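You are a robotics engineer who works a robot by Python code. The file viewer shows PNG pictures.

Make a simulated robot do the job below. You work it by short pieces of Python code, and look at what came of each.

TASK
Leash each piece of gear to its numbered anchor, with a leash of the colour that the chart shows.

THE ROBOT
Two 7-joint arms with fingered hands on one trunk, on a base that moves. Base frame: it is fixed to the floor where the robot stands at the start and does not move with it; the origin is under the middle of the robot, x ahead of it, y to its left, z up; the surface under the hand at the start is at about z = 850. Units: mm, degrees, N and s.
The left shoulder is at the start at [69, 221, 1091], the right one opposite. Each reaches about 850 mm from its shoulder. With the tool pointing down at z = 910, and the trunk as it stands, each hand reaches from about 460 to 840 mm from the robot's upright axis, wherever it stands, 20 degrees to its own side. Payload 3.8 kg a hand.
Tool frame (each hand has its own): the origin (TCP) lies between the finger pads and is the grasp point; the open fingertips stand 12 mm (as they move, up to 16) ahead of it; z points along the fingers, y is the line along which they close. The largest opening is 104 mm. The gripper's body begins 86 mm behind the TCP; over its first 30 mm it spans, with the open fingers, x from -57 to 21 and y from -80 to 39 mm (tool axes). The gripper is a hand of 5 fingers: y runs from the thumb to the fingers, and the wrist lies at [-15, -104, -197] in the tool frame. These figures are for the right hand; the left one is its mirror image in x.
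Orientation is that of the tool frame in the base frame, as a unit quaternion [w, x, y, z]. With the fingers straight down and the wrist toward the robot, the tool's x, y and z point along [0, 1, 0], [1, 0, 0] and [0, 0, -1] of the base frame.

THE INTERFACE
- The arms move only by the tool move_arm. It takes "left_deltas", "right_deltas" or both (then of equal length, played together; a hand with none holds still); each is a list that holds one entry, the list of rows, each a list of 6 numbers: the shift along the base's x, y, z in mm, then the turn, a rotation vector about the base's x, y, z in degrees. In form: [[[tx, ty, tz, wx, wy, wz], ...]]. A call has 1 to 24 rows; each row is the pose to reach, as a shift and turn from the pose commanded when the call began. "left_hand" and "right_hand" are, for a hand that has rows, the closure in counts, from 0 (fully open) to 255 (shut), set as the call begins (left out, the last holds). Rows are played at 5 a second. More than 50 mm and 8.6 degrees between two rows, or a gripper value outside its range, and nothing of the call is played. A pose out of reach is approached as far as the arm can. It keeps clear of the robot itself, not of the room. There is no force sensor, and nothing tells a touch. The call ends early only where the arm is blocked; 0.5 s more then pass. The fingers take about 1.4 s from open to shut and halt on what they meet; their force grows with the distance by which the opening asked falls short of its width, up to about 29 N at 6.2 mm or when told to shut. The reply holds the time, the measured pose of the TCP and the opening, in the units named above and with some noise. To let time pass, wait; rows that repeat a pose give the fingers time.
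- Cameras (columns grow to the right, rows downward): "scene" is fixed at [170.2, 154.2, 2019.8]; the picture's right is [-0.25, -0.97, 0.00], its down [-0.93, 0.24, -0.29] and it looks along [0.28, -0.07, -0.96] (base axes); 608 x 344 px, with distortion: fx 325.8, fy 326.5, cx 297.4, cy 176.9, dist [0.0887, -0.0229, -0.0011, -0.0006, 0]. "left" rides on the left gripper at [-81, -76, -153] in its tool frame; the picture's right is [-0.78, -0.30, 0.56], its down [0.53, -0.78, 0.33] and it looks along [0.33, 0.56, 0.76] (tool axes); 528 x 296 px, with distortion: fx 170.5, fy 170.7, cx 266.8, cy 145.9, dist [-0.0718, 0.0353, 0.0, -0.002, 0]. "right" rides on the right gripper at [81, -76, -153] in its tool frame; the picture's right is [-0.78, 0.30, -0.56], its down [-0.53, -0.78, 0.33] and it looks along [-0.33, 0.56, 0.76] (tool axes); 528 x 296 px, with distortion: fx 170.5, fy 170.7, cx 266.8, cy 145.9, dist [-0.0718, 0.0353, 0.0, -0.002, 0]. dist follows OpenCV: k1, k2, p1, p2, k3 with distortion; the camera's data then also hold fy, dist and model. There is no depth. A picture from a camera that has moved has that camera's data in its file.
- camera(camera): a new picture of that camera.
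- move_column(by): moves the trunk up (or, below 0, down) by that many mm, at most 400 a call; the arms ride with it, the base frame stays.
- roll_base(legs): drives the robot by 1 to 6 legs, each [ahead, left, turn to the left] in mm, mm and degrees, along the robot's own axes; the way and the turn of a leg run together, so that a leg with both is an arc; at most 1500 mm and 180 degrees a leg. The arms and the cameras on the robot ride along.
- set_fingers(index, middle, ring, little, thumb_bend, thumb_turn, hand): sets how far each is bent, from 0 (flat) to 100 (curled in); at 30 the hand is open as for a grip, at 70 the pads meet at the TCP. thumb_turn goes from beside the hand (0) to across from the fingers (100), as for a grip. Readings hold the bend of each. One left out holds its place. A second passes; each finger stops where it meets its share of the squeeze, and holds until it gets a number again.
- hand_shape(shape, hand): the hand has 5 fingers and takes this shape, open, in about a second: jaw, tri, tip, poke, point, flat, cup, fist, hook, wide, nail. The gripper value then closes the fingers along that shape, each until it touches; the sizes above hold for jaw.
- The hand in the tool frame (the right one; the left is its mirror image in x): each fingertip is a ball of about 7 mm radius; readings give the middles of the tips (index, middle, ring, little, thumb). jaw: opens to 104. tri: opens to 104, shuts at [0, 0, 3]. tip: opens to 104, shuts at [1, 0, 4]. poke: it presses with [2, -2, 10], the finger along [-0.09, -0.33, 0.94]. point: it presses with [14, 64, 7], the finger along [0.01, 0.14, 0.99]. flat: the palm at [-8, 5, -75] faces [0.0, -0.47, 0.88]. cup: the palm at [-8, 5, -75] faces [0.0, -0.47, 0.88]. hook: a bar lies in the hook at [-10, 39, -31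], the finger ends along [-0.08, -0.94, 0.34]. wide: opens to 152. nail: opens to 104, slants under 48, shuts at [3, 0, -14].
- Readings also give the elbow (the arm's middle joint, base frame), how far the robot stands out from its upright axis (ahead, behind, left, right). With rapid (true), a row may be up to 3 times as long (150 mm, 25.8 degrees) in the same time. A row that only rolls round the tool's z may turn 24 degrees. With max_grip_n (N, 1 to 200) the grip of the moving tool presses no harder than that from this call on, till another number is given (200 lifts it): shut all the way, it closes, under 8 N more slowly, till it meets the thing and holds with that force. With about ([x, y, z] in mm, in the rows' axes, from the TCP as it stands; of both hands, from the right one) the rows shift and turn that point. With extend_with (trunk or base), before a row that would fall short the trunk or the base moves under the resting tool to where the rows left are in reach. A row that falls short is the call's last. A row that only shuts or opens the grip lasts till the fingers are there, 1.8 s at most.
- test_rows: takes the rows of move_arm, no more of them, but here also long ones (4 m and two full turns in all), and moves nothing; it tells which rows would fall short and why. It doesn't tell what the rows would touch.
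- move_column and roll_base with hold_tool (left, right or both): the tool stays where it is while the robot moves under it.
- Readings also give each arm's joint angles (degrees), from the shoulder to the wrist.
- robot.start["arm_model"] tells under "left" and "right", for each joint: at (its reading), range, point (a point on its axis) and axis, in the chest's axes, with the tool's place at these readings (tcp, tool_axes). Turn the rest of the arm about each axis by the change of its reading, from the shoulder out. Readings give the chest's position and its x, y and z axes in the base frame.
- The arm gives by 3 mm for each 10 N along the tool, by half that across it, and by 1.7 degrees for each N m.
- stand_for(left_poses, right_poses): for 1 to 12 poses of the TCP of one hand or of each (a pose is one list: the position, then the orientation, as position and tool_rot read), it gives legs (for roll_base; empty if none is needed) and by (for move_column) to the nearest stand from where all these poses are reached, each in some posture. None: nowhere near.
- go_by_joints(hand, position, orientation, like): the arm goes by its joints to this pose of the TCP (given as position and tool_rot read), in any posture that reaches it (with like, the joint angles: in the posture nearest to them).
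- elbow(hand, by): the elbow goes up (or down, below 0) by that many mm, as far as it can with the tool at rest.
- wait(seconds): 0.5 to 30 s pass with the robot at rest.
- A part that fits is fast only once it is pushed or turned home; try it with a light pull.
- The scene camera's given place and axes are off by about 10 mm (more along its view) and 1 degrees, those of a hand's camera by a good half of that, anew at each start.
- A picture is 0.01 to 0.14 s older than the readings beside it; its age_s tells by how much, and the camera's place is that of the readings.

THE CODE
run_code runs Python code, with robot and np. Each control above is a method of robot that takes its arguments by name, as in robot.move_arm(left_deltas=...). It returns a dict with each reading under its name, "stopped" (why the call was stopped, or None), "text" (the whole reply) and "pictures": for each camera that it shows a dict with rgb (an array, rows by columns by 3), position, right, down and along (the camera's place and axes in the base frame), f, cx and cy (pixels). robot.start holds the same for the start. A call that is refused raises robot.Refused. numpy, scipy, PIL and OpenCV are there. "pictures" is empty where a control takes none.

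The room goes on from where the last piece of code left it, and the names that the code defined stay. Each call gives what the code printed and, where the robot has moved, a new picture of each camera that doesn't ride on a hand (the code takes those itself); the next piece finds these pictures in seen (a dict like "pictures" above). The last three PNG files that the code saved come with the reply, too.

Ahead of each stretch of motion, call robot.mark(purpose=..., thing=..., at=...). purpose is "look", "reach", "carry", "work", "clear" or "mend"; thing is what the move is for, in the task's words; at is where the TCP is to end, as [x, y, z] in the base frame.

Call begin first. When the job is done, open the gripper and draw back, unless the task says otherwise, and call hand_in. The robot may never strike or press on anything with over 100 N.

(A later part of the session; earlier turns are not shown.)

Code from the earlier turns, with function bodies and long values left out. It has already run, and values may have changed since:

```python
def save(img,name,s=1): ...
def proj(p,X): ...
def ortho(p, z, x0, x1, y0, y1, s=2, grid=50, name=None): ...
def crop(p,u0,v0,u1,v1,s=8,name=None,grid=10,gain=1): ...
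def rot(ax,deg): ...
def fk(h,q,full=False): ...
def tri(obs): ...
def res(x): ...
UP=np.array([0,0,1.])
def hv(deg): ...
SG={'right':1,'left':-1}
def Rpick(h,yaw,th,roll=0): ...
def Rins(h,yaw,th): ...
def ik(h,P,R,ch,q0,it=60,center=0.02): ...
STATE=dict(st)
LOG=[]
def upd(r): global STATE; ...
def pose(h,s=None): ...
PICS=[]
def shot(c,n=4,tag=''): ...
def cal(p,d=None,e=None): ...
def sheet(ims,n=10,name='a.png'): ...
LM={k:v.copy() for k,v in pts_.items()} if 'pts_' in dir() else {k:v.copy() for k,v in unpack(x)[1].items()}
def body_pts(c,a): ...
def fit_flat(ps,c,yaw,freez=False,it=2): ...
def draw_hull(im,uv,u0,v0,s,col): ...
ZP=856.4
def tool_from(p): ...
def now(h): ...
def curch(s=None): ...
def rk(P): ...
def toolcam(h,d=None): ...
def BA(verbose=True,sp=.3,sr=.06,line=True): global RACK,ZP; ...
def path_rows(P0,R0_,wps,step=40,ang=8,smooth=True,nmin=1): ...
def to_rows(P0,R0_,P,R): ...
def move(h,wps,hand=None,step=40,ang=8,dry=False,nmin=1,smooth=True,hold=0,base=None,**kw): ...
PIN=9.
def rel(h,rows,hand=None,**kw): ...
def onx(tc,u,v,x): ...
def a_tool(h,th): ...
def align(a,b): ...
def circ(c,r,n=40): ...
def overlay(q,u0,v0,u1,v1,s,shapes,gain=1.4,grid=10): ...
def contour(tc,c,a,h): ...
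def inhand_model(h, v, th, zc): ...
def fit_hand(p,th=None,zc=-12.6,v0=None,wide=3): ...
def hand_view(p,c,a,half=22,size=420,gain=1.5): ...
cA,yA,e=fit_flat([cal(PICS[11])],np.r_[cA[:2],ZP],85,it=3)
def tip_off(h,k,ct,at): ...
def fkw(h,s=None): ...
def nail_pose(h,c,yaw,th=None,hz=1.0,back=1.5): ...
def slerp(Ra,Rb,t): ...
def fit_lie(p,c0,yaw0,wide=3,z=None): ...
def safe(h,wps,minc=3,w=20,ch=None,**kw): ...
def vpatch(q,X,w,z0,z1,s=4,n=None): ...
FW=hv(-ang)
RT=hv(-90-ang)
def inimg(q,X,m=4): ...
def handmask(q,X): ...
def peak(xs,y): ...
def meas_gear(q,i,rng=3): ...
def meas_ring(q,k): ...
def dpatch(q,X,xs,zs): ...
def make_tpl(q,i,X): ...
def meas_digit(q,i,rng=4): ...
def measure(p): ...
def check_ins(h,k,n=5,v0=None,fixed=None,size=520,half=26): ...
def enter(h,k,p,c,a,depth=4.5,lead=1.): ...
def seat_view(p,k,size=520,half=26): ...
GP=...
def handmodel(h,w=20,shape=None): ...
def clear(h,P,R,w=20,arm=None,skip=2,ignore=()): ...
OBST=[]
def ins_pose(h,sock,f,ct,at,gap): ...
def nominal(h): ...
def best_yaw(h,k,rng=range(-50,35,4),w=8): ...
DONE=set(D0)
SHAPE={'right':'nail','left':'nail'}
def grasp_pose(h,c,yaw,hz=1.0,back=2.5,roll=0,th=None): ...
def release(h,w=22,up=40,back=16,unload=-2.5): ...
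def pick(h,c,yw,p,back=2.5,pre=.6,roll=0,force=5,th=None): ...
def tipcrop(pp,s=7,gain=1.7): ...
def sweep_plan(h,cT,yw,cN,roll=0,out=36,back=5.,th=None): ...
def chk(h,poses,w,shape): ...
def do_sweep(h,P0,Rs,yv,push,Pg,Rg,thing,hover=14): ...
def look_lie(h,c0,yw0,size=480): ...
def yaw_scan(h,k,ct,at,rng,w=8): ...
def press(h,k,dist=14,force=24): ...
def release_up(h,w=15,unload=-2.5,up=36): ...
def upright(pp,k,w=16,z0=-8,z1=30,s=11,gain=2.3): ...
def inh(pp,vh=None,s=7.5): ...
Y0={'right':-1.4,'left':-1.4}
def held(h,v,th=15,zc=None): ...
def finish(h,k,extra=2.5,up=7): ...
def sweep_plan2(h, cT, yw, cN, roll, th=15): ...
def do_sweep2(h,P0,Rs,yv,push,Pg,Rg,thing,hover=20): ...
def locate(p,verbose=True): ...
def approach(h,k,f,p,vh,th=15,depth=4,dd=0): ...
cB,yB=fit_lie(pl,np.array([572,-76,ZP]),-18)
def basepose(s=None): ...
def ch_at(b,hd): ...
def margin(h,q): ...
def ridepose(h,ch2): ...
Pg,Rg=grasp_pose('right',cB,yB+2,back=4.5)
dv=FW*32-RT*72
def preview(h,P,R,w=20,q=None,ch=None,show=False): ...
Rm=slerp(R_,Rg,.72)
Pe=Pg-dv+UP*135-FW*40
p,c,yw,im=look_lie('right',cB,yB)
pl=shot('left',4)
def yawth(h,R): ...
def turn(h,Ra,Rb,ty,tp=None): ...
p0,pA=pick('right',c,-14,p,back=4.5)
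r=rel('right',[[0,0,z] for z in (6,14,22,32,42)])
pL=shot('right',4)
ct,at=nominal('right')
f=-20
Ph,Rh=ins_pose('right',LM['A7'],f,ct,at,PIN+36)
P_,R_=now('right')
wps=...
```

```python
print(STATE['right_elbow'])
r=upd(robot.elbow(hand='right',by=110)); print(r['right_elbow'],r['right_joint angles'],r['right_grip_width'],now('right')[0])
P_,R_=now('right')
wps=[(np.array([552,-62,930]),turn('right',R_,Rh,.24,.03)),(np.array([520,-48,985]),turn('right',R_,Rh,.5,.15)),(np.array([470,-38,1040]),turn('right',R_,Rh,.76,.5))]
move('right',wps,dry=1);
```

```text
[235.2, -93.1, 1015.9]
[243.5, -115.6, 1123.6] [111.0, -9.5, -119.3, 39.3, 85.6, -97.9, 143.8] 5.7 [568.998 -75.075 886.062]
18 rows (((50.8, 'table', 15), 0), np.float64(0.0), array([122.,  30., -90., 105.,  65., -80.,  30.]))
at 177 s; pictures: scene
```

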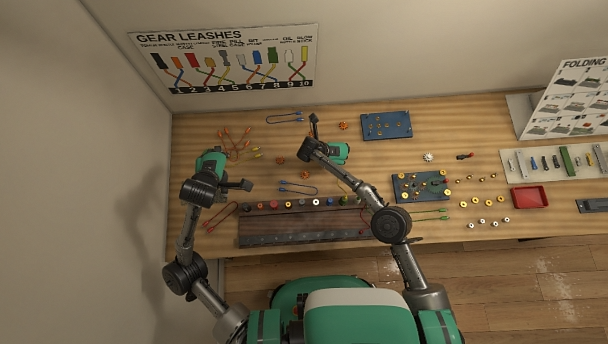

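```python
wps[-1]=(np.array([470,-46,1045]),wps[-1][1])
r=safe('right',wps,minc=25,max_grip_n=7)
r=upd(robot.roll_base(legs=[[-125,0,0]])); print(r['robot x, y, heading'],now('right')[0],r['right_elbow'])
P_,R_=now('right')
r=safe('right',[(Ph+UP*70+FW*25+RT*14,turn('right',R_,Rh,.8)),(Ph+UP*25,Rh),(Ph,Rh)],step=30,minc=15)
p=shot('right',5); P_,R_,q=locate(p); c_,a_,vh=fit_hand(p,v0=[8.5,-1.5,0]); print(vh)
sheet([hand_view(p,c_,a_,size=345),inh(pL),inh(p),crop(p,150,60,380,260,1.72,grid=0,gain=1.4)],4)
```

```text
preview 18 (50.8, 'table', 15) 0 0.0 [122.  31. -90. 105.  66. -80.  29.]
right at [ 468.2  -47.3 1043.6] err [-1.8 -1.3 -1.4] [-0.2  0.2  0.3] w 5.6 q [141, 28, -110, 105, 78, -66, 34] t 181.8
["right joints allow a turn about the tool's z of: [140.0, -120.0]"]
[-202.0, 114.4, -9.7] [ 344.79   -25.098 1043.995] [24.8, -264.9, 1252.7]
preview 9 (50.6, 'rail', 3) 8 0.0 [ 100.   45. -106.  137.   -6.  -65.   15.]
right at [292.6  12.3 939.3] err [ 0.5 -0.7 -0.7] [ 0.2 -0.1 -0.1] w 5.7 q [125, 33, -130, 137, -5, -67, 39] t 186.5
["right joints allow a turn about the tool's z of: [180.0, -120.0]"]
locate ['G1', 'G3', 'G5', 'N5', 'N6', 'G7', 'N7', 'G8', 'N8', 'G9', 'N9'] rms 0.32 shift [-0.9  0.7  0.5] prior [ 0.   0.5 -0.7]
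[ 9.279 -2.704 -7.095]
at 187 s; pictures: scene, a.png
```

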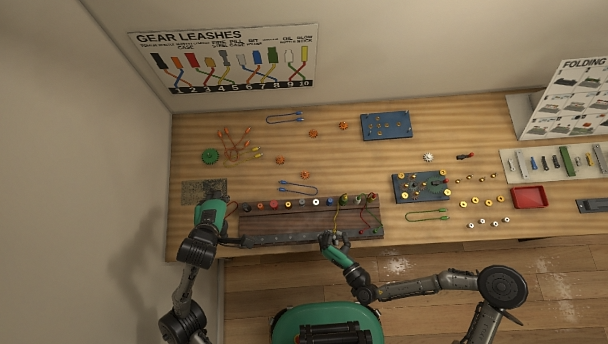

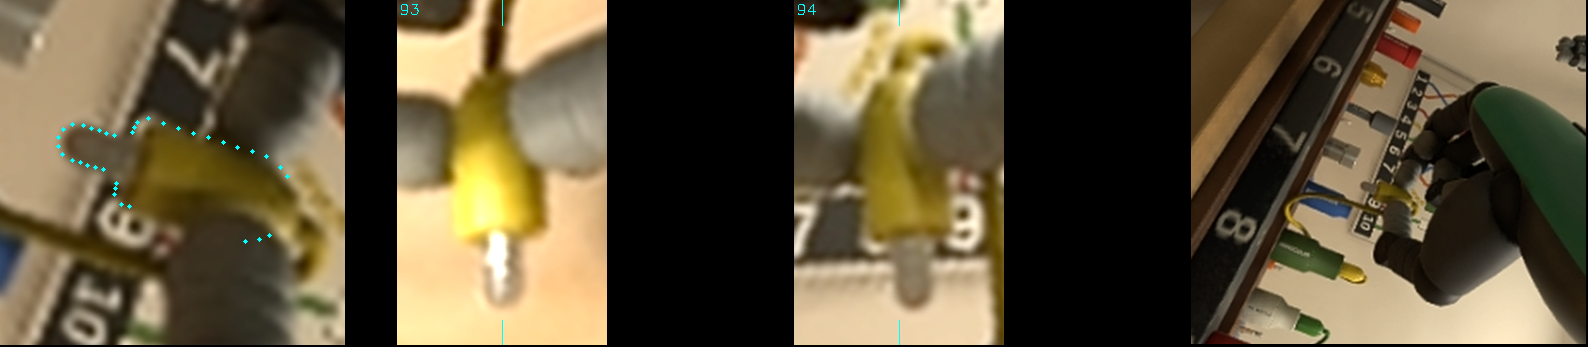

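```python
def held(h,v,th=15,zc=None):
    c,a=inhand_model(h,v,th,-12.6); tc=toolcam(h); yp=(c-a*(abs(v[0])-3))[1]
    if zc is None: zc=np.clip(-13.1+1.45*(Y0[h]-yp),-13.5,-9.8)
    los=c-tc['position']; return c+los*(zc+12.6)/los[2],a
p,vh,ok=approach('right','A7',f,p,vh)
```

```text
right at [292.4  11.9 908.2] err [-0.1 -1.9 -1.4] [-0.5  0.1 -0.1] w 5.6 q [115, 35, -129, 134, -18, -70, 43] t 188.0
["right joints allow a turn about the tool's z of: [190.0, -120.0]"]
locate ['G3', 'N5', 'G6', 'N6', 'N7', 'N8', 'G9'] rms 0.27 shift [0.1 1.5 2.1] prior [-0.1  1.   0.8]
A7 fit [ 8.9 -3.  -6.4] tip-sock: depth -0.3 left -0.6 up 5.0 lean depth 0.2 left 0.3
fit change 0.3 held [  8.8  -2.6 -12. ] offset [ 0.4 -0.6  5.1]
right at [292.6  14.5 901.4] moved [ 0.2  2.5 -6.8] [-0. -0.  0.] w 5.2 tips [3.6, 8.6, -12.9] [2.1, -13.3, -15.7] t 189.3
locate ['G1', 'G2', 'G3', 'G4', 'N5', 'N6', 'N7', 'N8', 'G9'] rms 0.32 shift [ 0.1 -0.5  0.3] prior [ 0.5  0.2 -0.3]
[292.7  13.9 901.7]
at 189 s; pictures: scene, a.png
```

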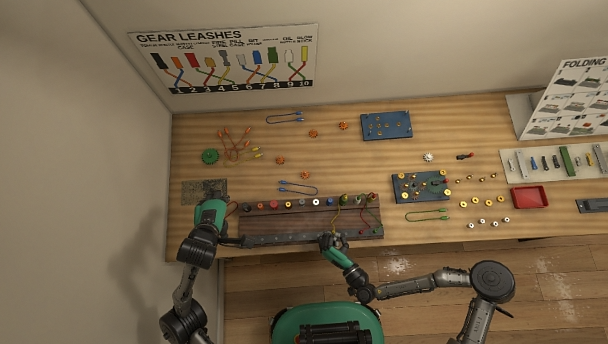

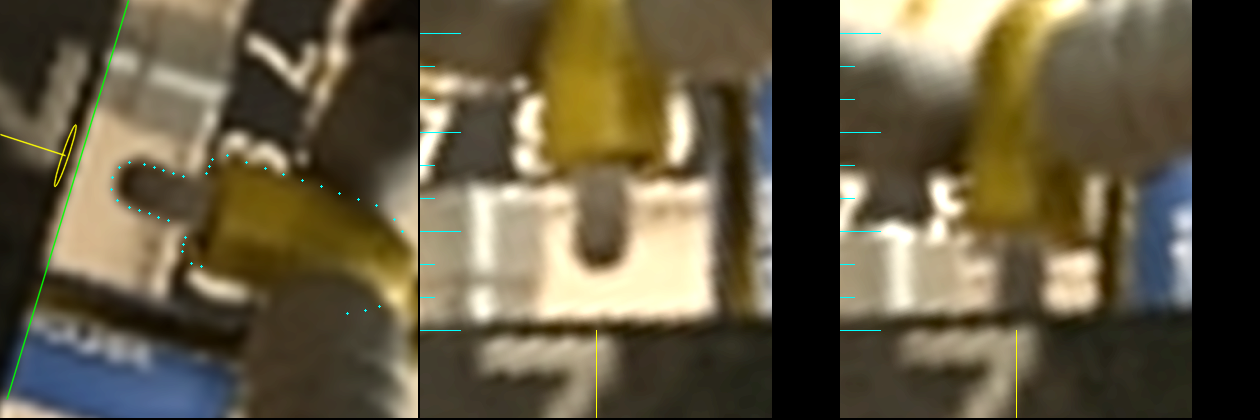

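```python
pprev=p
p=press('right','A7',dist=4.5,force=20); sheet([upright(pprev,'A7'),upright(p,'A7'),inh(pprev),inh(p)],4)
```

```text
right at [293.7  12.5 899.8] moved [ 1.1 -2.  -1.7] [ 0.  -0.3  0.1] w 4.1 tips [4.5, 8.2, -13.1] [1.1, -11.9, -15.2] t 190.4
locate ['G1', 'G2', 'G4', 'N5', 'N6', 'N7', 'N8', 'G9'] rms 0.27 shift [-0.7  1.8 -0.3] prior [-0.4  1.7 -0.8]
[293.   14.3 899.5]
at 190 s; pictures: scene, a.png
```

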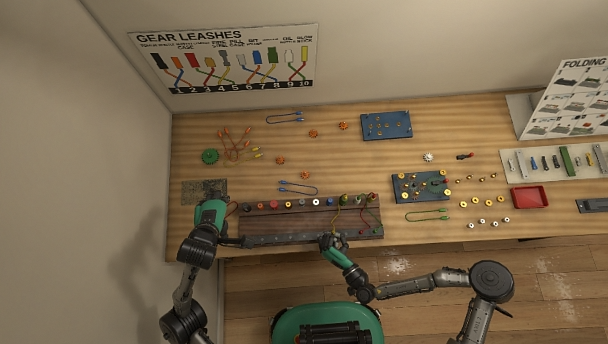

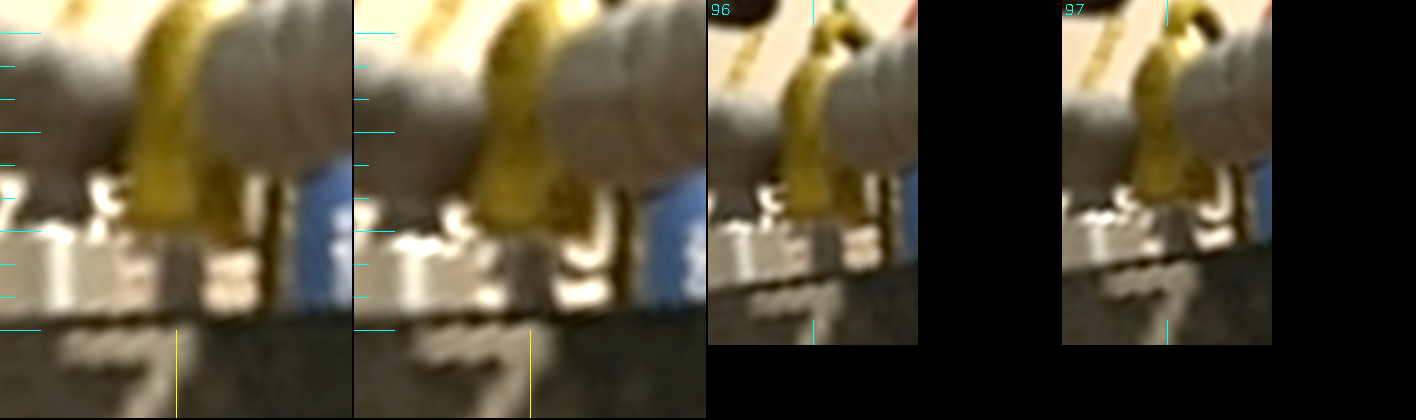

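```python
pl=shot('left',10); S=shot('scene',14); Pl,Rl,ql=locate(pl)
g=LM['A7']; ims=[]
for q_,hf in ((ql,22),(cal(S),12)):
    m=proj(q_,g+UP*10); s=520/2/hf; u0,v0=m-hf
    im=overlay(q_,u0,v0,u0+2*hf+1e-6,v0+2*hf+1e-6,s,[(circ(g,3.1),(255,255,0)),(circ(LM['A6'],3.5),(255,255,0))],grid=0,gain=2)
    draw_hull(im,proj(q_,body_pts(g+UP*17.5,-UP)),u0,v0,s,(0,255,255)); ims.append(im)
sheet(ims,2)
```

```text
locate [] rms 0.00 shift [0.2 0.7 0.3] prior [0.2 0.7 0.3]
at 190 s; pictures: a.png
```

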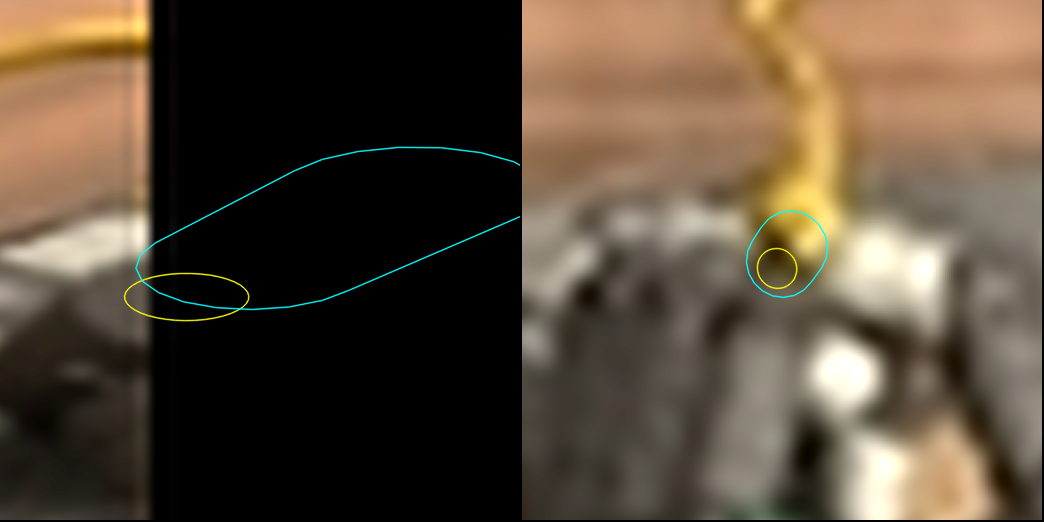

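```python
pprev=p
los=LM['A7']-p['loc'][2]['position']; los[2]=0; los/=np.linalg.norm(los); dx=-los*3.3
robot.mark(purpose='mend',thing='yellow leash into anchor 7',at=(p['loc'][0]+dx-UP*3).round(0).tolist())
r=rel('right',[UP*3,UP*3.5+dx*.4,UP*3.5+dx,UP*2+dx,dx-UP*.5,dx-UP*2])
p=shot('right',5); print(locate(p)[0]); sheet([upright(pprev,'A7'),upright(p,'A7'),inh(pprev),inh(p)],4)
```

```text
right at [287.9  12.5 895.8] moved [-5.8  0.1 -3.9] [-0.   0.2  0. ] w 4.2 tips [4.5, 8.2, -13.1] [1.6, -12.5, -14.7] t 192.2
locate ['G1', 'G2', 'G3', 'N5', 'N6', 'N7', 'N8', 'G9'] rms 0.26 shift [ 1.  1. -0.] prior [ 0.9  0.8 -0.9]
[288.848  13.559 895.773]
at 192 s; pictures: scene, a.png
```

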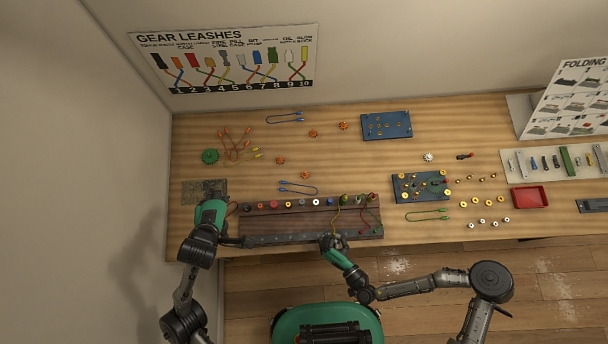

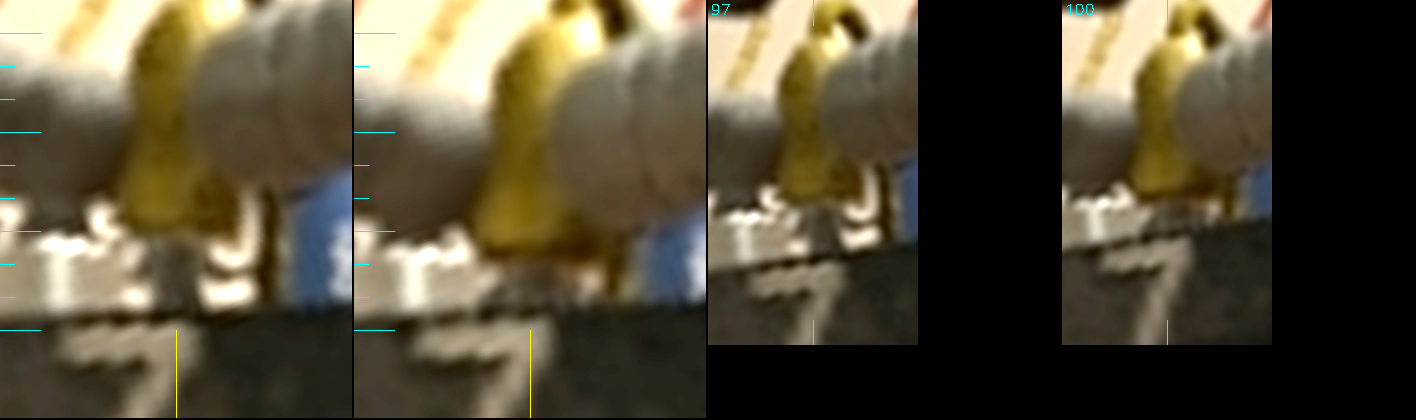

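```python
p=press('right','A7',dist=10.5,force=24); sheet([seat_view(p,'A7',418,21),upright(p,'A7')],2)
```

```text
right at [289.2  14.  889.1] moved [ 1.3  1.5 -6.7] [-0.1 -0.3 -0.1] w 3.9 tips [4.5, 8.2, -13.1] [0.8, -11.6, -15.1] t 193.6
locate ['G1', 'G2', 'G3', 'N5', 'N6', 'N7', 'N8', 'G9'] rms 0.28 shift [-0.2  0.2  0. ] prior [ 0.9  0.3 -0.4]
[289.   14.3 889.1]
at 194 s; pictures: scene, a.png
```

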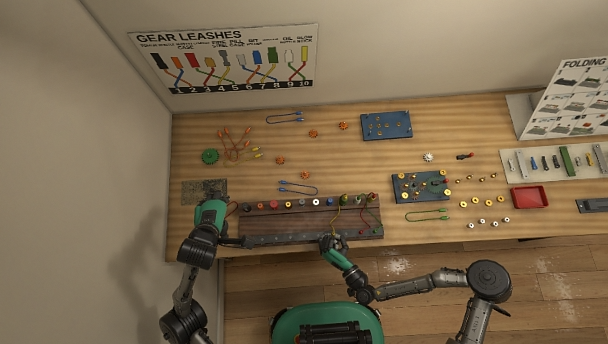

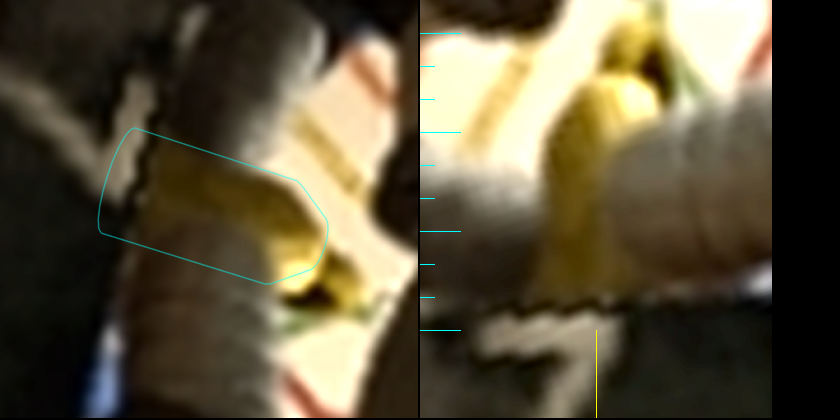

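```python
p=finish('right','A7',extra=3,up=6.5); sheet([seat_view(p,'A7',330,21),upright(p,'A7',s=8.7)],2)
print(tri([(cal(PICS[6]),372.5/3-.33,660/3-.33),(cal(PICS[8]),165/3-.33,605/3-.33)]),tri([(cal(PICS[6]),273/3-.33,478/3-.33),(cal(PICS[8]),45/3-.33,351/3-.33)]))
for yw in (50,66,80,95):
    print(yw,[[int(clear('right',*grasp_pose('right',np.array([xx,yy,ZP]),yw,back=5),24,ignore=('table',))[0][0]) for yy in (190,175,160,145,130,115)] for xx in (520,535,550)])
```

```text
right at [288.6  12.5 889.4] moved [-0.6 -1.5  0.3] [-0.1  0.5  0. ] w 3.8 tips [4.5, 8.2, -13.1] [1.3, -12.4, -15.3] t 194.9
locate ['G1', 'G2', 'G3', 'N5', 'N6', 'N7', 'N8', 'G9'] rms 0.25 shift [ 0.4  1.5 -0.1] prior [1.6 1.1 0.1]
[513.858  49.997 885.916] [592.927 127.415 885.104]
50 [[-1, 0, 4, 0, -7, -13], [3, 5, 4, 2, -7, -7], [7, -1, -7, -5, 0, -6]]
66 [[3, 8, 11, 3, -7, -8], [9, 7, 0, 0, -3, -6], [1, -3, -8, -10, -5, -3]]
80 [[11, 17, 10, 7, -4, -6], [5, 2, 0, -2, -1, -4], [-7, -12, -14, -12, -11, 0]]
95 [[6, 5, 7, 7, 3, -4], [-6, -7, -7, -6, -5, 0], [-7, -13, -13, -15, -13, -7]]
at 195 s; pictures: scene, a.png
```

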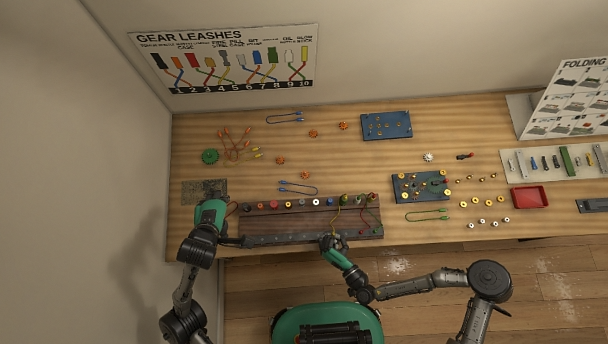

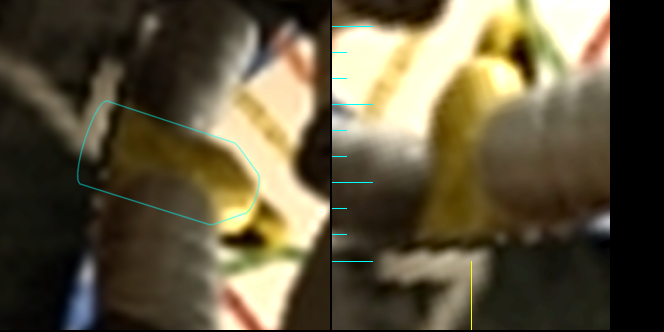

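```python
OBST[3]=(514,50.5,18,0); OBST[2]=(592.5,127.5,18,0)
for yw in (66,80):
    print(yw,[[int(clear('right',*grasp_pose('right',np.array([xx,yy,ZP]),yw,back=5),24,ignore=('table',))[0][0]) for yy in (235,220,205,190,175)] for xx in (520,530,540,550)])
SHAPE['right']='tip'
for th in (0,8,15):
    print(th,[clear('right',*grasp_pose('right',c_,y_,hz=3.5,back=0,th=th),18,ignore=('table',))[:2] for c_,y_ in ((LM['b1a'],66),(np.array([520,172,ZP]),70),(np.array([533,208,ZP]),74))])
b0,h0,_=basepose()
for D in (100,120):
    ch2=ch_at(b0+FW*D,h0)
    for c_,y_ in ((LM['b1a'],66),(np.array([533,208,ZP]),74)):
        q,e,pts=ik('right',*grasp_pose('right',c_,y_,hz=3.5,back=0,th=5),ch2,[100,0,-95,60,65,-70,90],center=.004); print(D,q.round(0),round(e,1),pts[3].round())
SHAPE['right']='nail'
```

```text
66 [[-1, 0, 0, 3, 8], [3, 3, 4, 6, 9], [10, 10, 9, 11, 5], [18, 15, 8, 1, -3]]
80 [[3, 3, 6, 11, 17], [8, 8, 12, 10, 7], [15, 14, 5, 0, -2], [22, 9, -3, -7, -12]]
0 [[(22.4, 'G3', 22), (23.5, 'ob3', 39)], [(24.8, 'G3', 22), (26.1, 'ob2', 27)], [(35.7, 'ob2', 33), (38.0, 'G2', 22)]]
8 [[(15.9, 'ob3', 39), (25.4, 'G3', 22)], [(21.3, 'G3', 22), (25.0, 'ob2', 27)], [(30.4, 'ob2', 39), (32.7, 'G3', 54)]]
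15 [[(10.6, 'ob3', 39), (15.7, 'G5', 45)], [(19.9, 'G3', 22), (24.1, 'ob2', 27)], [(25.5, 'ob2', 39), (26.4, 'G3', 54)]]
100 [101.  -6. -95.  67.  54. -80.  93.] 0.0 [ 222. -128. 1086.]
100 [ 99. -23. -92.  41.  54. -72.  78.] 0.0 [ 206.  -42. 1075.]
120 [102.  -4. -96.  72.  55. -82.  97.] 0.0 [ 242. -139. 1090.]
120 [ 99. -19. -93.  50.  53. -75.  83.] 0.0 [ 231.  -61. 1077.]
at 195 s; pictures: none, as the robot has not moved
```

```python
GP['nail']['x0']=8.5; D0=set(DONE)
for k,nb in (('G6',('G5','G7')),('G4',('G3','G5')),('G2',('G1','G3')),('G7',('G6',))):
    for h in ('right','left'):
        out=[]
        for add in ((),nb[:1],nb[1:],nb):
            DONE=D0|set(add); b=best_yaw(h,k,range(-34,16,2),w=7); out.append((b[0],b[1]))
        print(k,h,'none/left/right/both',out)
DONE=set(D0)
```

```text
G6 right none/left/right/both [(-0.0, -6), (-0.0, -6), (-0.0, -6), (-0.0, -6)]
G6 left none/left/right/both [(0.3, 0), (0.3, 0), (-2.0, 4), (-2.0, 4)]
G4 right none/left/right/both [(-1.7, -14), (-2.0, -12), (-1.7, -14), (-2.0, -12)]
G4 left none/left/right/both [(-5.2, -10), (-5.2, -10), (-5.2, -10), (-5.2, -10)]
G2 right none/left/right/both [(-2.3, -20), (-2.8, -20), (-2.3, -20), (-2.8, -20)]
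G2 left none/left/right/both [(-1.4, -4), (-1.4, -4), (-2.3, -8), (-2.3, -8)]
G7 right none/left/right/both [(6.1, -34), (2.7, -26), (6.1, -34), (2.7, -26)]
G7 left none/left/right/both [(1.8, -18), (1.8, -18), (1.8, -18), (1.8, -18)]
at 195 s; pictures: none, as the robot has not moved
```

```python
r=release_up('right',w=19,up=42)
SHAPE['right']='tip'
robot.mark(purpose='reach',thing='blue leash',at=LM['b1a'].round(0).tolist())
r=upd(robot.hand_shape(shape='tip',hand='right'))
Pg,Rg=grasp_pose('right',LM['b1a'],66,hz=3.5,back=0,th=4)
P_,R_=now('right'); D=135
Pe=Pg-FW*D+UP*140
wps=[(P_+FW*30+UP*70,turn('right',R_,Rg,.1,.18)),(P_*.4+Pe*.6+UP*70,turn('right',R_,Rg,.5,.65)),(Pe,Rg)]
Pp,Rp=path_rows(P_,R_,wps); (c_,i_),e,qe=preview('right',Pp,Rp,w=100); print(c_,e,qe)
r=safe('right',wps,w=100,hand=210,minc=20)
b0,h0,_=basepose(); Pn,Rn,pts=ridepose('right',ch_at(b0+FW*D,h0)); cl=clear('right',Pn,Rn,20,pts); print(cl,r['right_elbow']); assert cl[0][0]>20
r=upd(robot.roll_base(legs=[[D,0,0]])); print(r['robot x, y, heading'],now('right')[0])
r=safe('right',[(Pg+UP*22,Rg)],step=28,minc=10)
p,c,yw,im=look_lie('right',LM['b1a'],66); print(r['right_fingertips']); sheet([im])
```

```text
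right at [280.9  15.8 932.7] moved [-7.6  3.2 43.3] [ 0.2 -0.2  0. ] w 20.2 tips [3.4, 17.4, -14.2] [1.5, -17.2, -14.9] t 196.8
(49.6, 'plugA9', 15) 0.0 [118.  -5. -89.  72.  68. -91.  91.]
preview 16 (49.6, 'plugA9', 15) 0 0.0 [118.  -5. -89.  72.  68. -91.  91.]
right at [ 374.8  161.7 1003.5] err [ 0.6  1.4 -0.2] [ 0.1  0.1 -0.5] w 16.3 q [116, -5, -87, 71, 65, -92, 90] t 201.4
["right joints allow a turn about the tool's z of: [30.0, -130.0]"]
[(92.1, 'G3', 14), (107.3, 'G5', 14), (112.5, 'G4', 14)] [115.1, -112.9, 1159.7]
[-66.9, 90.0, -9.9] [ 508.756  136.877 1003.019]
preview 5 (31.6, 'table', 2) 4 0.0 [106.  -4. -96.  76.  58. -85.  98.]
right at [507.7 136.3 886.6] err [0.7 0.3 1. ] [0.  0.2 0.2] w 16.3 q [103, -4, -93, 75, 55, -86, 96] t 205.1
["right joints allow a turn about the tool's z of: [40.0, -130.0]"]
lie [507.9 137.2 856.6] 69.5 was [507.  136.9 856.8] 66
[[1.4, 16.4, 4.1], [-8.9, -2.9, -47.2], [-25.6, -7.7, -54.8], [-36.0, -7.9, -60.6], [0.5, -16.7, 3.3]]
at 205 s; pictures: scene, a.png
```

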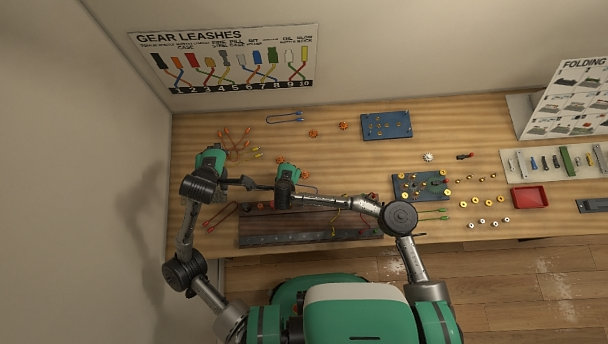

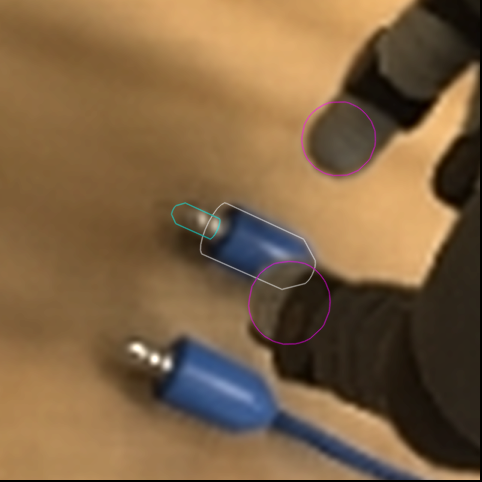

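```python
def armpts(h,P,R,pts,w=60):
    S=handmodel(h,w); t=np.linspace(0,1,7)[:,None]
    return np.vstack([S[:,:3]@R.T+P,pts[3]*(1-t)+pts[5]*t,pts[1]*(1-t)+pts[3]*t]),np.r_[S[:,3],65,48,40,35,30,30,45,[60]*7]
def other(h): return 'left' if h=='right' else 'right'
def selfclear(h,P,R,pts,ch=None,oth=None):
    o=other(h); A,ra=armpts(h,P,R,pts,20); B,rb=armpts(o,*(oth or ridepose(o,ch or curch())),100)
    return float((np.linalg.norm(A[:,None]-B[None],axis=-1)-ra[:,None]-rb[None]).min())
def preview(h,P,R,w=20,q=None,ch=None,show=False):
    ch=ch or curch(); q=np.array(STATE[h+'_joint angles']) if q is None else q; worst=[];emax=0; oth=ridepose(other(h),ch)
    for i in range(len(P)):
        q,e,pts=ik(h,P[i],R[i],ch,q,it=16,center=.004); c=clear(h,P[i],R[i],w,pts); sc=selfclear(h,P[i],R[i],pts,oth=oth)
        c=sorted(c+[(round(sc-15,1),'other arm',0)]); worst.append((c[0],i)); emax=max(emax,e)
        if show: print(i,P[i].round(0),q.round(0),round(e,1),c[:2],pts[3].round())
    return min(worst),round(emax,1),q.round(0)
Pl,Rl=now('left'); print(Pl,STATE['left_joint angles'],STATE['left_elbow'])
for tgt,pit in (((400,415,1215),45),((380,420,1180),55)):
    Rt=rot(hv(80),-pit)@Rl
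    move('left',[(np.array(tgt,float),Rt)],dry=2)
```

```text
[ 502.484  293.741 1117.757] [82.3, 47.5, -20.7, 103.8, 58.2, -115.0, 26.7] [271.2, 466.9, 1049.1]
0 [ 485.  314. 1134.] [  80.   59.  -19.  112.   66. -106.   30.] 0.0 [(29.6, 'side', 100), (86.8, 'other arm', 0)] [ 237.  510. 1056.]
1 [ 468.  334. 1150.] [ 74.  71. -14. 119.  72. -96.  32.] 0.0 [(1.9, 'side', 100), (111.7, 'other arm', 0)] [ 189.  547. 1066.]
2 [ 451.  354. 1166.] [ 46.  81.  14. 124.  77. -85.  32.] 0.0 [(-13.5, 'side', 100), (138.1, 'other arm', 0)] [ 134.  572. 1073.]
3 [ 434.  375. 1183.] [ 38.  69.  31. 128.  71. -91.  26.] 0.0 [(-2.5, 'side', 100), (165.0, 'other arm', 0)] [ 148.  559. 1020.]
4 [ 417.  395. 1199.] [ 33.  62.  43. 132.  69. -91.  21.] 0.0 [(7.6, 'side', 100), (157.0, 'table', 100)] [147. 548. 988.]
5 [ 400.  415. 1215.] [ 30.  57.  52. 134.  69. -89.  16.] 0.0 [(18.1, 'side', 100), (143.7, 'table', 100)] [144. 538. 963.]
6 rows (((-13.5, 'side', 100), 2), np.float64(0.0), array([ 30.,  57.,  52., 134.,  69., -89.,  16.]))
0 [ 485.  312. 1127.] [  78.   59.  -18.  113.   65. -105.   31.] 0.0 [(28.1, 'side', 100), (79.7, 'other arm', 0)] [ 233.  512. 1051.]
1 [ 467.  330. 1136.] [ 67.  72. -10. 122.  71. -93.  33.] 0.0 [(-1.5, 'side', 100), (98.1, 'other arm', 0)] [ 178.  552. 1061.]
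2 [ 450.  348. 1144.] [ 37.  75.  22. 128.  71. -87.  32.] 0.0 [(-9.0, 'side', 100), (118.6, 'other arm', 0)] [ 140.  567. 1042.]
3 [ 432.  366. 1153.] [ 29.  63.  37. 134.  66. -90.  26.] 0.0 [(6.8, 'side', 100), (140.4, 'other arm', 0)] [141. 550. 987.]
4 [ 415.  384. 1162.] [ 24.  55.  48. 139.  65. -88.  20.] 0.0 [(24.8, 'side', 100), (144.8, 'table', 100)] [132. 534. 946.]
5 [ 397.  402. 1171.] [ 21.  47.  57. 142.  66. -85.  13.] 0.0 [(46.3, 'side', 100), (138.6, 'table', 100)] [121. 514. 912.]
6 [ 380.  420. 1180.] [ 19.  39.  64. 144.  69. -80.   7.] 4.4 [(70.9, 'side', 100), (136.8, 'table', 100)] [112. 491. 883.]
7 rows (((-9.0, 'side', 100), 2), np.float64(4.4), array([ 19.,  39.,  64., 144.,  69., -80.,   7.]))
at 205 s; pictures: none, as the robot has not moved
```

```python
Rt=rot(hv(80),-50)@Rl; wl=[(np.array([600,385,1330.]),Rt)]
move('left',wl,dry=2)
robot.mark(purpose='clear',thing='left hand out of the way',at=[600,385,1330])
r=safe('left',wl,minc=25,w=100); print(r['left_elbow'])
cA=(c+LM['b1a'])/2
Pg,Rg=grasp_pose('right',cA,67,hz=3.6,back=0,th=4); P_,R_=tool_from(p); P_[2]=np.mean([P_[2],p['state']['right_position'][2],fkw('right',p['state'])[0][2]+.3])
robot.mark(purpose='reach',thing='blue leash',at=Pg.round(0).tolist())
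r=move('right',[(Pg+UP*11,Rg),(Pg+UP*3,Rg),(Pg,Rg)],step=7,ang=4,base=(P_,R_),smooth=False)
r=rel('right',[[0,0,0]],hand=255,max_grip_n=2)
pA=shot('right',3); sheet([tipcrop(pA,6)])
```

```text
0 [ 516.  307. 1148.] [  87.   54.  -25.  104.   61. -107.   27.] 0.0 [(46.9, 'side', 100), (93.3, 'other arm', 0)] [ 260.  488. 1067.]
1 [ 530.  320. 1178.] [ 90.  57. -27. 103.  62. -99.  25.] 0.0 [(35.6, 'side', 100), (122.6, 'other arm', 0)] [ 248.  502. 1080.]
2 [ 544.  333. 1209.] [ 92.  60. -28. 102.  62. -93.  24.] 0.0 [(28.5, 'side', 100), (152.4, 'other arm', 0)] [ 239.  510. 1089.]
3 [ 558.  346. 1239.] [ 94.  62. -28. 100.  62. -86.  22.] 0.0 [(24.3, 'side', 100), (182.7, 'other arm', 0)] [ 233.  516. 1094.]
4 [ 572.  359. 1269.] [ 94.  62. -28.  98.  60. -79.  20.] 0.0 [(22.1, 'side', 100), (195.8, 'table', 100)] [ 229.  519. 1097.]
5 [ 586.  372. 1300.] [ 95.  63. -27.  95.  59. -72.  18.] 0.0 [(21.7, 'side', 100), (197.4, 'table', 100)] [ 229.  519. 1098.]
6 [ 600.  385. 1330.] [ 95.  62. -26.  92.  58. -65.  15.] 0.0 [(23.1, 'side', 100), (197.4, 'table', 100)] [ 231.  517. 1099.]
7 rows (((21.7, 'side', 100), 5), np.float64(0.0), array([ 95.,  62., -26.,  92.,  58., -65.,  15.]))
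preview 7 (21.7, 'side', 100) 5 0.0 [ 95.  62. -26.  92.  58. -65.  15.]
Traceback (most recent call last):
  File "code109", line 5, in <module>
    r=safe('left',wl,minc=25,w=100); print(r['left_elbow'])
  File "code52", line 5, in safe
    assert e<1.5 and c[0]>minc and len(P)<=24,'preview failed'
           ^^^^^^^^^^^^^^^^^^^^^^^^^^^^^^^^^^
AssertionError: preview failed
at 205 s; pictures: none, as the robot has not moved
```

```python
Rt=rot(hv(80),-42)@Rl; wl=[(np.array([640,340,1335.]),Rt)]
robot.mark(purpose='clear',thing='left hand out of the way',at=[640,340,1335])
r=safe('left',wl,minc=35,w=100); print(r['left_elbow'])
cA=(c+LM['b1a'])/2
Pg,Rg=grasp_pose('right',cA,67,hz=3.6,back=0,th=4); P_,R_=tool_from(p); P_[2]=np.mean([P_[2],p['state']['right_position'][2],fkw('right',p['state'])[0][2]+.3])
robot.mark(purpose='reach',thing='blue leash',at=Pg.round(0).tolist())
r=move('right',[(Pg+UP*11,Rg),(Pg+UP*3,Rg),(Pg,Rg)],step=7,ang=4,base=(P_,R_),smooth=False)
r=rel('right',[[0,0,0]],hand=255,max_grip_n=2)
pA=shot('right',3); sheet([tipcrop(pA,6)])
```

```text
preview 7 (46.9, 'side', 100) 2 0.0 [109.  49. -37.  78.  53. -72.  14.]
left at [ 640.9  340.6 1333.4] err [ 0.9  0.6 -1.6] [ 0.2  0.  -0. ] w 103.8 q [104, 43, -25, 77, 46, -77, 9] t 207.0
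["left joints allow a turn about the tool's z of: [60.0, -110.0]"]
[289.4, 445.3, 1122.8]
right at [507.1 137.1 864.3] err [-0.3  1.   0.5] [-0.   0.1 -0.2] w 16.3 q [99, -3, -92, 75, 50, -86, 96] t 209.0
["right joints allow a turn about the tool's z of: [40.0, -130.0]"]
right at [507.  137.3 864.2] moved [-0.1  0.2 -0.1] [-0.  0.  0.] w 8.6 tips [0.6, 10.6, 3.9] [0.1, -11.6, 2.5] t 210.0
at 210 s; pictures: scene, a.png
```

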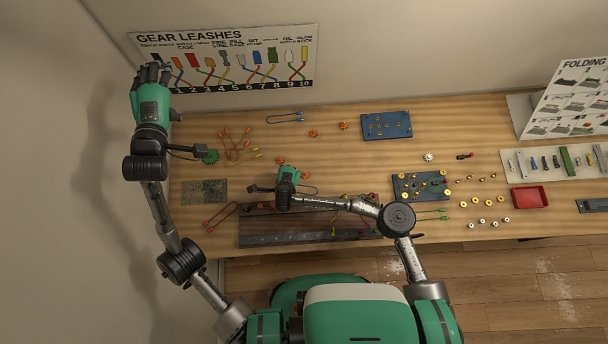

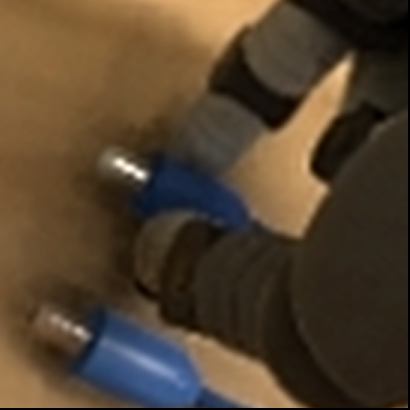

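```python
cE=np.array([541,216,ZP]); Pe,Re=grasp_pose('right',cE,73,hz=3.6,back=0,th=4)
robot.mark(purpose='work',thing='blue leash',at=Pe.round(0).tolist())
P_,R_=now('right'); Pe[2]=P_[2]-.3
r=safe('right',[(Pe,Re)],step=15,minc=3,w=11)
p=shot('right',3); sheet([tipcrop(p,6)])
```

```text
preview 6 (9.9, 'table', 2) 3 0.0 [ 97. -22. -89.  48.  49. -78.  82.]
right at [540.9 213.9 865.4] err [-0.1 -1.2  1.5] [-0.  -0.1 -0.3] w 8.8 q [97, -22, -90, 47, 50, -78, 82] t 211.7
["right joints allow a turn about the tool's z of: [0.0, -90.0]"]
at 212 s; pictures: scene, a.png
```

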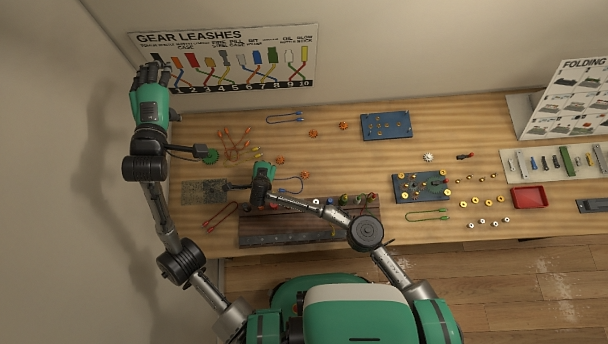

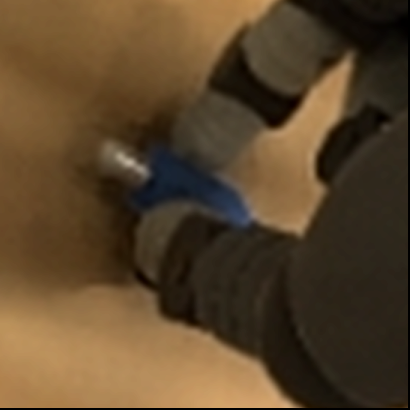

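```python
import inspect
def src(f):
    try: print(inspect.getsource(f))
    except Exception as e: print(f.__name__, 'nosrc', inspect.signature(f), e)
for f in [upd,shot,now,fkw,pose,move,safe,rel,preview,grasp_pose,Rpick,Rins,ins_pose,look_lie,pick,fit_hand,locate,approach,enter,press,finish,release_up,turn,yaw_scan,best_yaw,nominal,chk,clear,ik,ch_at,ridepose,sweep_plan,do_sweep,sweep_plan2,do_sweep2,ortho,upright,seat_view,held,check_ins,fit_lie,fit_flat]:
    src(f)
```

```text
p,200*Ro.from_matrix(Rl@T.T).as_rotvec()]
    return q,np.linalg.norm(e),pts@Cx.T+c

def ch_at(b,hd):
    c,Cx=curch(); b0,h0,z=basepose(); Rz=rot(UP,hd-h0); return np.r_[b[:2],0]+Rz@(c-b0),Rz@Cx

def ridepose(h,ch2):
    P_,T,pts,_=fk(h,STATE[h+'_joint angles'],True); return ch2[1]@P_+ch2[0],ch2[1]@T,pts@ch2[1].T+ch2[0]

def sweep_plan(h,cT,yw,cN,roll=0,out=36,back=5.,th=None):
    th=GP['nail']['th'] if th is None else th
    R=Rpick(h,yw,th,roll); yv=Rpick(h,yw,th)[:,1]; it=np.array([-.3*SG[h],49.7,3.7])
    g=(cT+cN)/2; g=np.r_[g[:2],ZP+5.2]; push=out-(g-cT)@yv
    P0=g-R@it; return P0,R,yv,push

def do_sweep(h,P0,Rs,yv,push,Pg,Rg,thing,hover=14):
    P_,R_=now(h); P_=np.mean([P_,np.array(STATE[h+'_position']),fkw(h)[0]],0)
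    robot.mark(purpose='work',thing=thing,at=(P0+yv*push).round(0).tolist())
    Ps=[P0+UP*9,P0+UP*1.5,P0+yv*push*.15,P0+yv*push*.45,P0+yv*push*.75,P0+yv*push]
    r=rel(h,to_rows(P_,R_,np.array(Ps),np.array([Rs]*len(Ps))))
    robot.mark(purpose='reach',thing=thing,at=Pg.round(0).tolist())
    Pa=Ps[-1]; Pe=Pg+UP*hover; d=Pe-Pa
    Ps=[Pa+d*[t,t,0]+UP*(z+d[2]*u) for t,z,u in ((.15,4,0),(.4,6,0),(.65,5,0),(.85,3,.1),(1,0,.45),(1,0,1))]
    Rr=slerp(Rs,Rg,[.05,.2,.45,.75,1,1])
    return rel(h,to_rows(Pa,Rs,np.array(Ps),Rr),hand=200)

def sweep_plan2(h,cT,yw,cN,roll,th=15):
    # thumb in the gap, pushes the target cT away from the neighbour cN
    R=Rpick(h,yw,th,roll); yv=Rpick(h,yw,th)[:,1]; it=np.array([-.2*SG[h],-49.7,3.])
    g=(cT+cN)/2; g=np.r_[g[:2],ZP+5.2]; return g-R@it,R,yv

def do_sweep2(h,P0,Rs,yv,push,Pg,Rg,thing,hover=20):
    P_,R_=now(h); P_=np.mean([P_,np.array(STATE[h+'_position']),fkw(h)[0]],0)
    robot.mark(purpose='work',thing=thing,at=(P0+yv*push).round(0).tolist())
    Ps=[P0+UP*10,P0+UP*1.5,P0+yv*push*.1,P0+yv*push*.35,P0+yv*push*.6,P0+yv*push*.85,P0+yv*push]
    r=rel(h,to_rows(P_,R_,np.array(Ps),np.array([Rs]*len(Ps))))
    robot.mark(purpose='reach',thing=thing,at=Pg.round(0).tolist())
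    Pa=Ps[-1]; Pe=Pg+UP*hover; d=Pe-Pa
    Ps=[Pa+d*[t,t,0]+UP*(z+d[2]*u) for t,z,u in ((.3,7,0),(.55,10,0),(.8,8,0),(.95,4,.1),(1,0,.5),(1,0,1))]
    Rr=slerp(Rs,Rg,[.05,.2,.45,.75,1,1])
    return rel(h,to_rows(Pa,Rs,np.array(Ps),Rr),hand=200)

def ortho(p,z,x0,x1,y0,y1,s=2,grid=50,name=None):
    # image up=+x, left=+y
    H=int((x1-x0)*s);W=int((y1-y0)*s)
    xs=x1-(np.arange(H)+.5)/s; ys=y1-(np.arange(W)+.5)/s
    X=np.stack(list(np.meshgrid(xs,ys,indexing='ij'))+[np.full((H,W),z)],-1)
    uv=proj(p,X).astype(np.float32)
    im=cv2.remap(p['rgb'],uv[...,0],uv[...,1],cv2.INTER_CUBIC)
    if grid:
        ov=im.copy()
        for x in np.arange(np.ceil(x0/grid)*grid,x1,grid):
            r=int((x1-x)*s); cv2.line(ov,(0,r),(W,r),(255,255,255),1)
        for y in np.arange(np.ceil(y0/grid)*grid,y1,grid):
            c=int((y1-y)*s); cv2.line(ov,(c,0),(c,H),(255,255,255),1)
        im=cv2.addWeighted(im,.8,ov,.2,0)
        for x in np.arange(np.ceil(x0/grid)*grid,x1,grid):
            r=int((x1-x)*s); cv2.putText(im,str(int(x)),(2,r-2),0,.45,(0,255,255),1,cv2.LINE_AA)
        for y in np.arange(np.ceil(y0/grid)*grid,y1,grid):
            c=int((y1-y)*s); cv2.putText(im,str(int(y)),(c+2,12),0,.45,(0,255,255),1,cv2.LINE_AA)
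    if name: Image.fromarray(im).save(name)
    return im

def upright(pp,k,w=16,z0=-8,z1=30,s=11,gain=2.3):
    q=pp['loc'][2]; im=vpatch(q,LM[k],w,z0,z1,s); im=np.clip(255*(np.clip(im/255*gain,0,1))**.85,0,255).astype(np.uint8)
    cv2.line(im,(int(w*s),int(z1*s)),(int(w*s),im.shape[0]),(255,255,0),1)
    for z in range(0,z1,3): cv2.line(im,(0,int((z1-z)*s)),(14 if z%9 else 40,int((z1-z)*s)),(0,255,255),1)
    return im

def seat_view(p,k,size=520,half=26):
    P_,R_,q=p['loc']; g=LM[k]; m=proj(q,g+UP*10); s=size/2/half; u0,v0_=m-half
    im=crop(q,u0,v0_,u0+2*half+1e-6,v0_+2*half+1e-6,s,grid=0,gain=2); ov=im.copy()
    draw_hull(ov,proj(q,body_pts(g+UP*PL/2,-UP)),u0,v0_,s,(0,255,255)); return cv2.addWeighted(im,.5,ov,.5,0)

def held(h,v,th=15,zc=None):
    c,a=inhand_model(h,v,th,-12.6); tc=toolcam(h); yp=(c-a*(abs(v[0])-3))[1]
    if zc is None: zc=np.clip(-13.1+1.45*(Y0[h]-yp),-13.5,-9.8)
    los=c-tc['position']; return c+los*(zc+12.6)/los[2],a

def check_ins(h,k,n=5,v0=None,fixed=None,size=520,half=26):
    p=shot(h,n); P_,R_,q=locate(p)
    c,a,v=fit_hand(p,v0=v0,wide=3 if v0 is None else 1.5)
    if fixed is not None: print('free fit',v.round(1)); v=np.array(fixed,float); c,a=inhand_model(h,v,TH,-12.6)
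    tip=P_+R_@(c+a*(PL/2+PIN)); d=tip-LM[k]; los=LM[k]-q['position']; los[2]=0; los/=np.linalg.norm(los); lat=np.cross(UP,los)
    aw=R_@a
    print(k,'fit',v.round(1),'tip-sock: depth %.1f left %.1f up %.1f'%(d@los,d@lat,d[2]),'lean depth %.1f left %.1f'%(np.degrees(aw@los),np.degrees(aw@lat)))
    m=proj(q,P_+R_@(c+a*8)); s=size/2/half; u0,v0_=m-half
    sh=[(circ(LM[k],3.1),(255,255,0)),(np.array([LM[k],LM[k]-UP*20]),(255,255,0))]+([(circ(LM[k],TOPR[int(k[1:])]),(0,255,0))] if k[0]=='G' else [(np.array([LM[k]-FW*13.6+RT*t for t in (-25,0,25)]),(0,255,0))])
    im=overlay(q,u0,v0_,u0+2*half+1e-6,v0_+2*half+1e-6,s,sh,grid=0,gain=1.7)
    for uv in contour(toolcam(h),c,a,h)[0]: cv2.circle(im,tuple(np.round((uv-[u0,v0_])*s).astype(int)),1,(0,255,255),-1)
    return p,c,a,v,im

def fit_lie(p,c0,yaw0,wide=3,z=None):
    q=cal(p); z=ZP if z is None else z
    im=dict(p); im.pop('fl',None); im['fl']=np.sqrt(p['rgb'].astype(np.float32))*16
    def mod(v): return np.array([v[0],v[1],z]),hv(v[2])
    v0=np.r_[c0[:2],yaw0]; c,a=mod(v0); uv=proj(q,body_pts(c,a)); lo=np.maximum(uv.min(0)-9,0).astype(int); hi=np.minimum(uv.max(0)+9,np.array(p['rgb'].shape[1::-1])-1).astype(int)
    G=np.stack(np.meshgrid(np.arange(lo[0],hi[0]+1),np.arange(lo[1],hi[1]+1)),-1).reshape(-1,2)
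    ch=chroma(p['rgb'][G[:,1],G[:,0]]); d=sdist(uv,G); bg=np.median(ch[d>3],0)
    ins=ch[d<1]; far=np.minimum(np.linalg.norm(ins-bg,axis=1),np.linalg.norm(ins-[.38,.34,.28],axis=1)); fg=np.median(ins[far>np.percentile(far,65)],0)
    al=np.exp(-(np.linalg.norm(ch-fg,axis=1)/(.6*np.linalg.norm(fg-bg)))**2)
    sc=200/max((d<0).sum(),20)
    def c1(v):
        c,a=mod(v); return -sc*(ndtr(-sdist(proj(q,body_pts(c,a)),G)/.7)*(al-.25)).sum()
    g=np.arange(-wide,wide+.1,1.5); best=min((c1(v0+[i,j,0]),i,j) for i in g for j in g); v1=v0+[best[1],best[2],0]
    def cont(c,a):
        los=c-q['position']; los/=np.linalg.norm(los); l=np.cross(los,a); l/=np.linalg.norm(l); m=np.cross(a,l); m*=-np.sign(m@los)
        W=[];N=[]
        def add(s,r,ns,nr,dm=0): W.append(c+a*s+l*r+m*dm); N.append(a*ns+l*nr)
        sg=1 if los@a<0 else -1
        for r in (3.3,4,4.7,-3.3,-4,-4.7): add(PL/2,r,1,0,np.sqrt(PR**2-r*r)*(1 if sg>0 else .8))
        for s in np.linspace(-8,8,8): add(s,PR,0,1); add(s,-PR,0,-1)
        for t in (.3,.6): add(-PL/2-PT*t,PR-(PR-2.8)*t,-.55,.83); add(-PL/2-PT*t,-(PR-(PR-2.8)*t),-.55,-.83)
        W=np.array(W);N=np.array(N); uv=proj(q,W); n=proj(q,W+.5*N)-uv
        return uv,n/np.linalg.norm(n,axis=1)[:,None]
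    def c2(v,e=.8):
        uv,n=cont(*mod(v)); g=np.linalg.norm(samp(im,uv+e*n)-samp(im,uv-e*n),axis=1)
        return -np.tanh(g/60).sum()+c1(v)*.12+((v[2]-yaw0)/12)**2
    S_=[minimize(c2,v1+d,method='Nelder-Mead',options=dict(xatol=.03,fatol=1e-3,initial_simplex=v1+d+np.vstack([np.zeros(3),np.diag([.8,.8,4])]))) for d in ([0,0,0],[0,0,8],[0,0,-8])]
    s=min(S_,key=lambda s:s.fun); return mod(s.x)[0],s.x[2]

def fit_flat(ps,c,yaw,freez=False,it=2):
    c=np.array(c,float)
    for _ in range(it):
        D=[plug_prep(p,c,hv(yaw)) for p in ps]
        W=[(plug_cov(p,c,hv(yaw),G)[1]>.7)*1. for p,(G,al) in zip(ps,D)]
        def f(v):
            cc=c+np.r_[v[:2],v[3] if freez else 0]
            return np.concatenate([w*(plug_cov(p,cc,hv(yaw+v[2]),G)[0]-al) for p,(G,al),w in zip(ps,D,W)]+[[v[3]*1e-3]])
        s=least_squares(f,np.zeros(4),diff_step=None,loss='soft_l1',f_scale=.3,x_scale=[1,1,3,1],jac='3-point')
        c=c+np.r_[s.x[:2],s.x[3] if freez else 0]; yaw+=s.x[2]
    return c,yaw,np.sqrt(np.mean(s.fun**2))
at 212 s; pictures: none, as the robot has not moved
```

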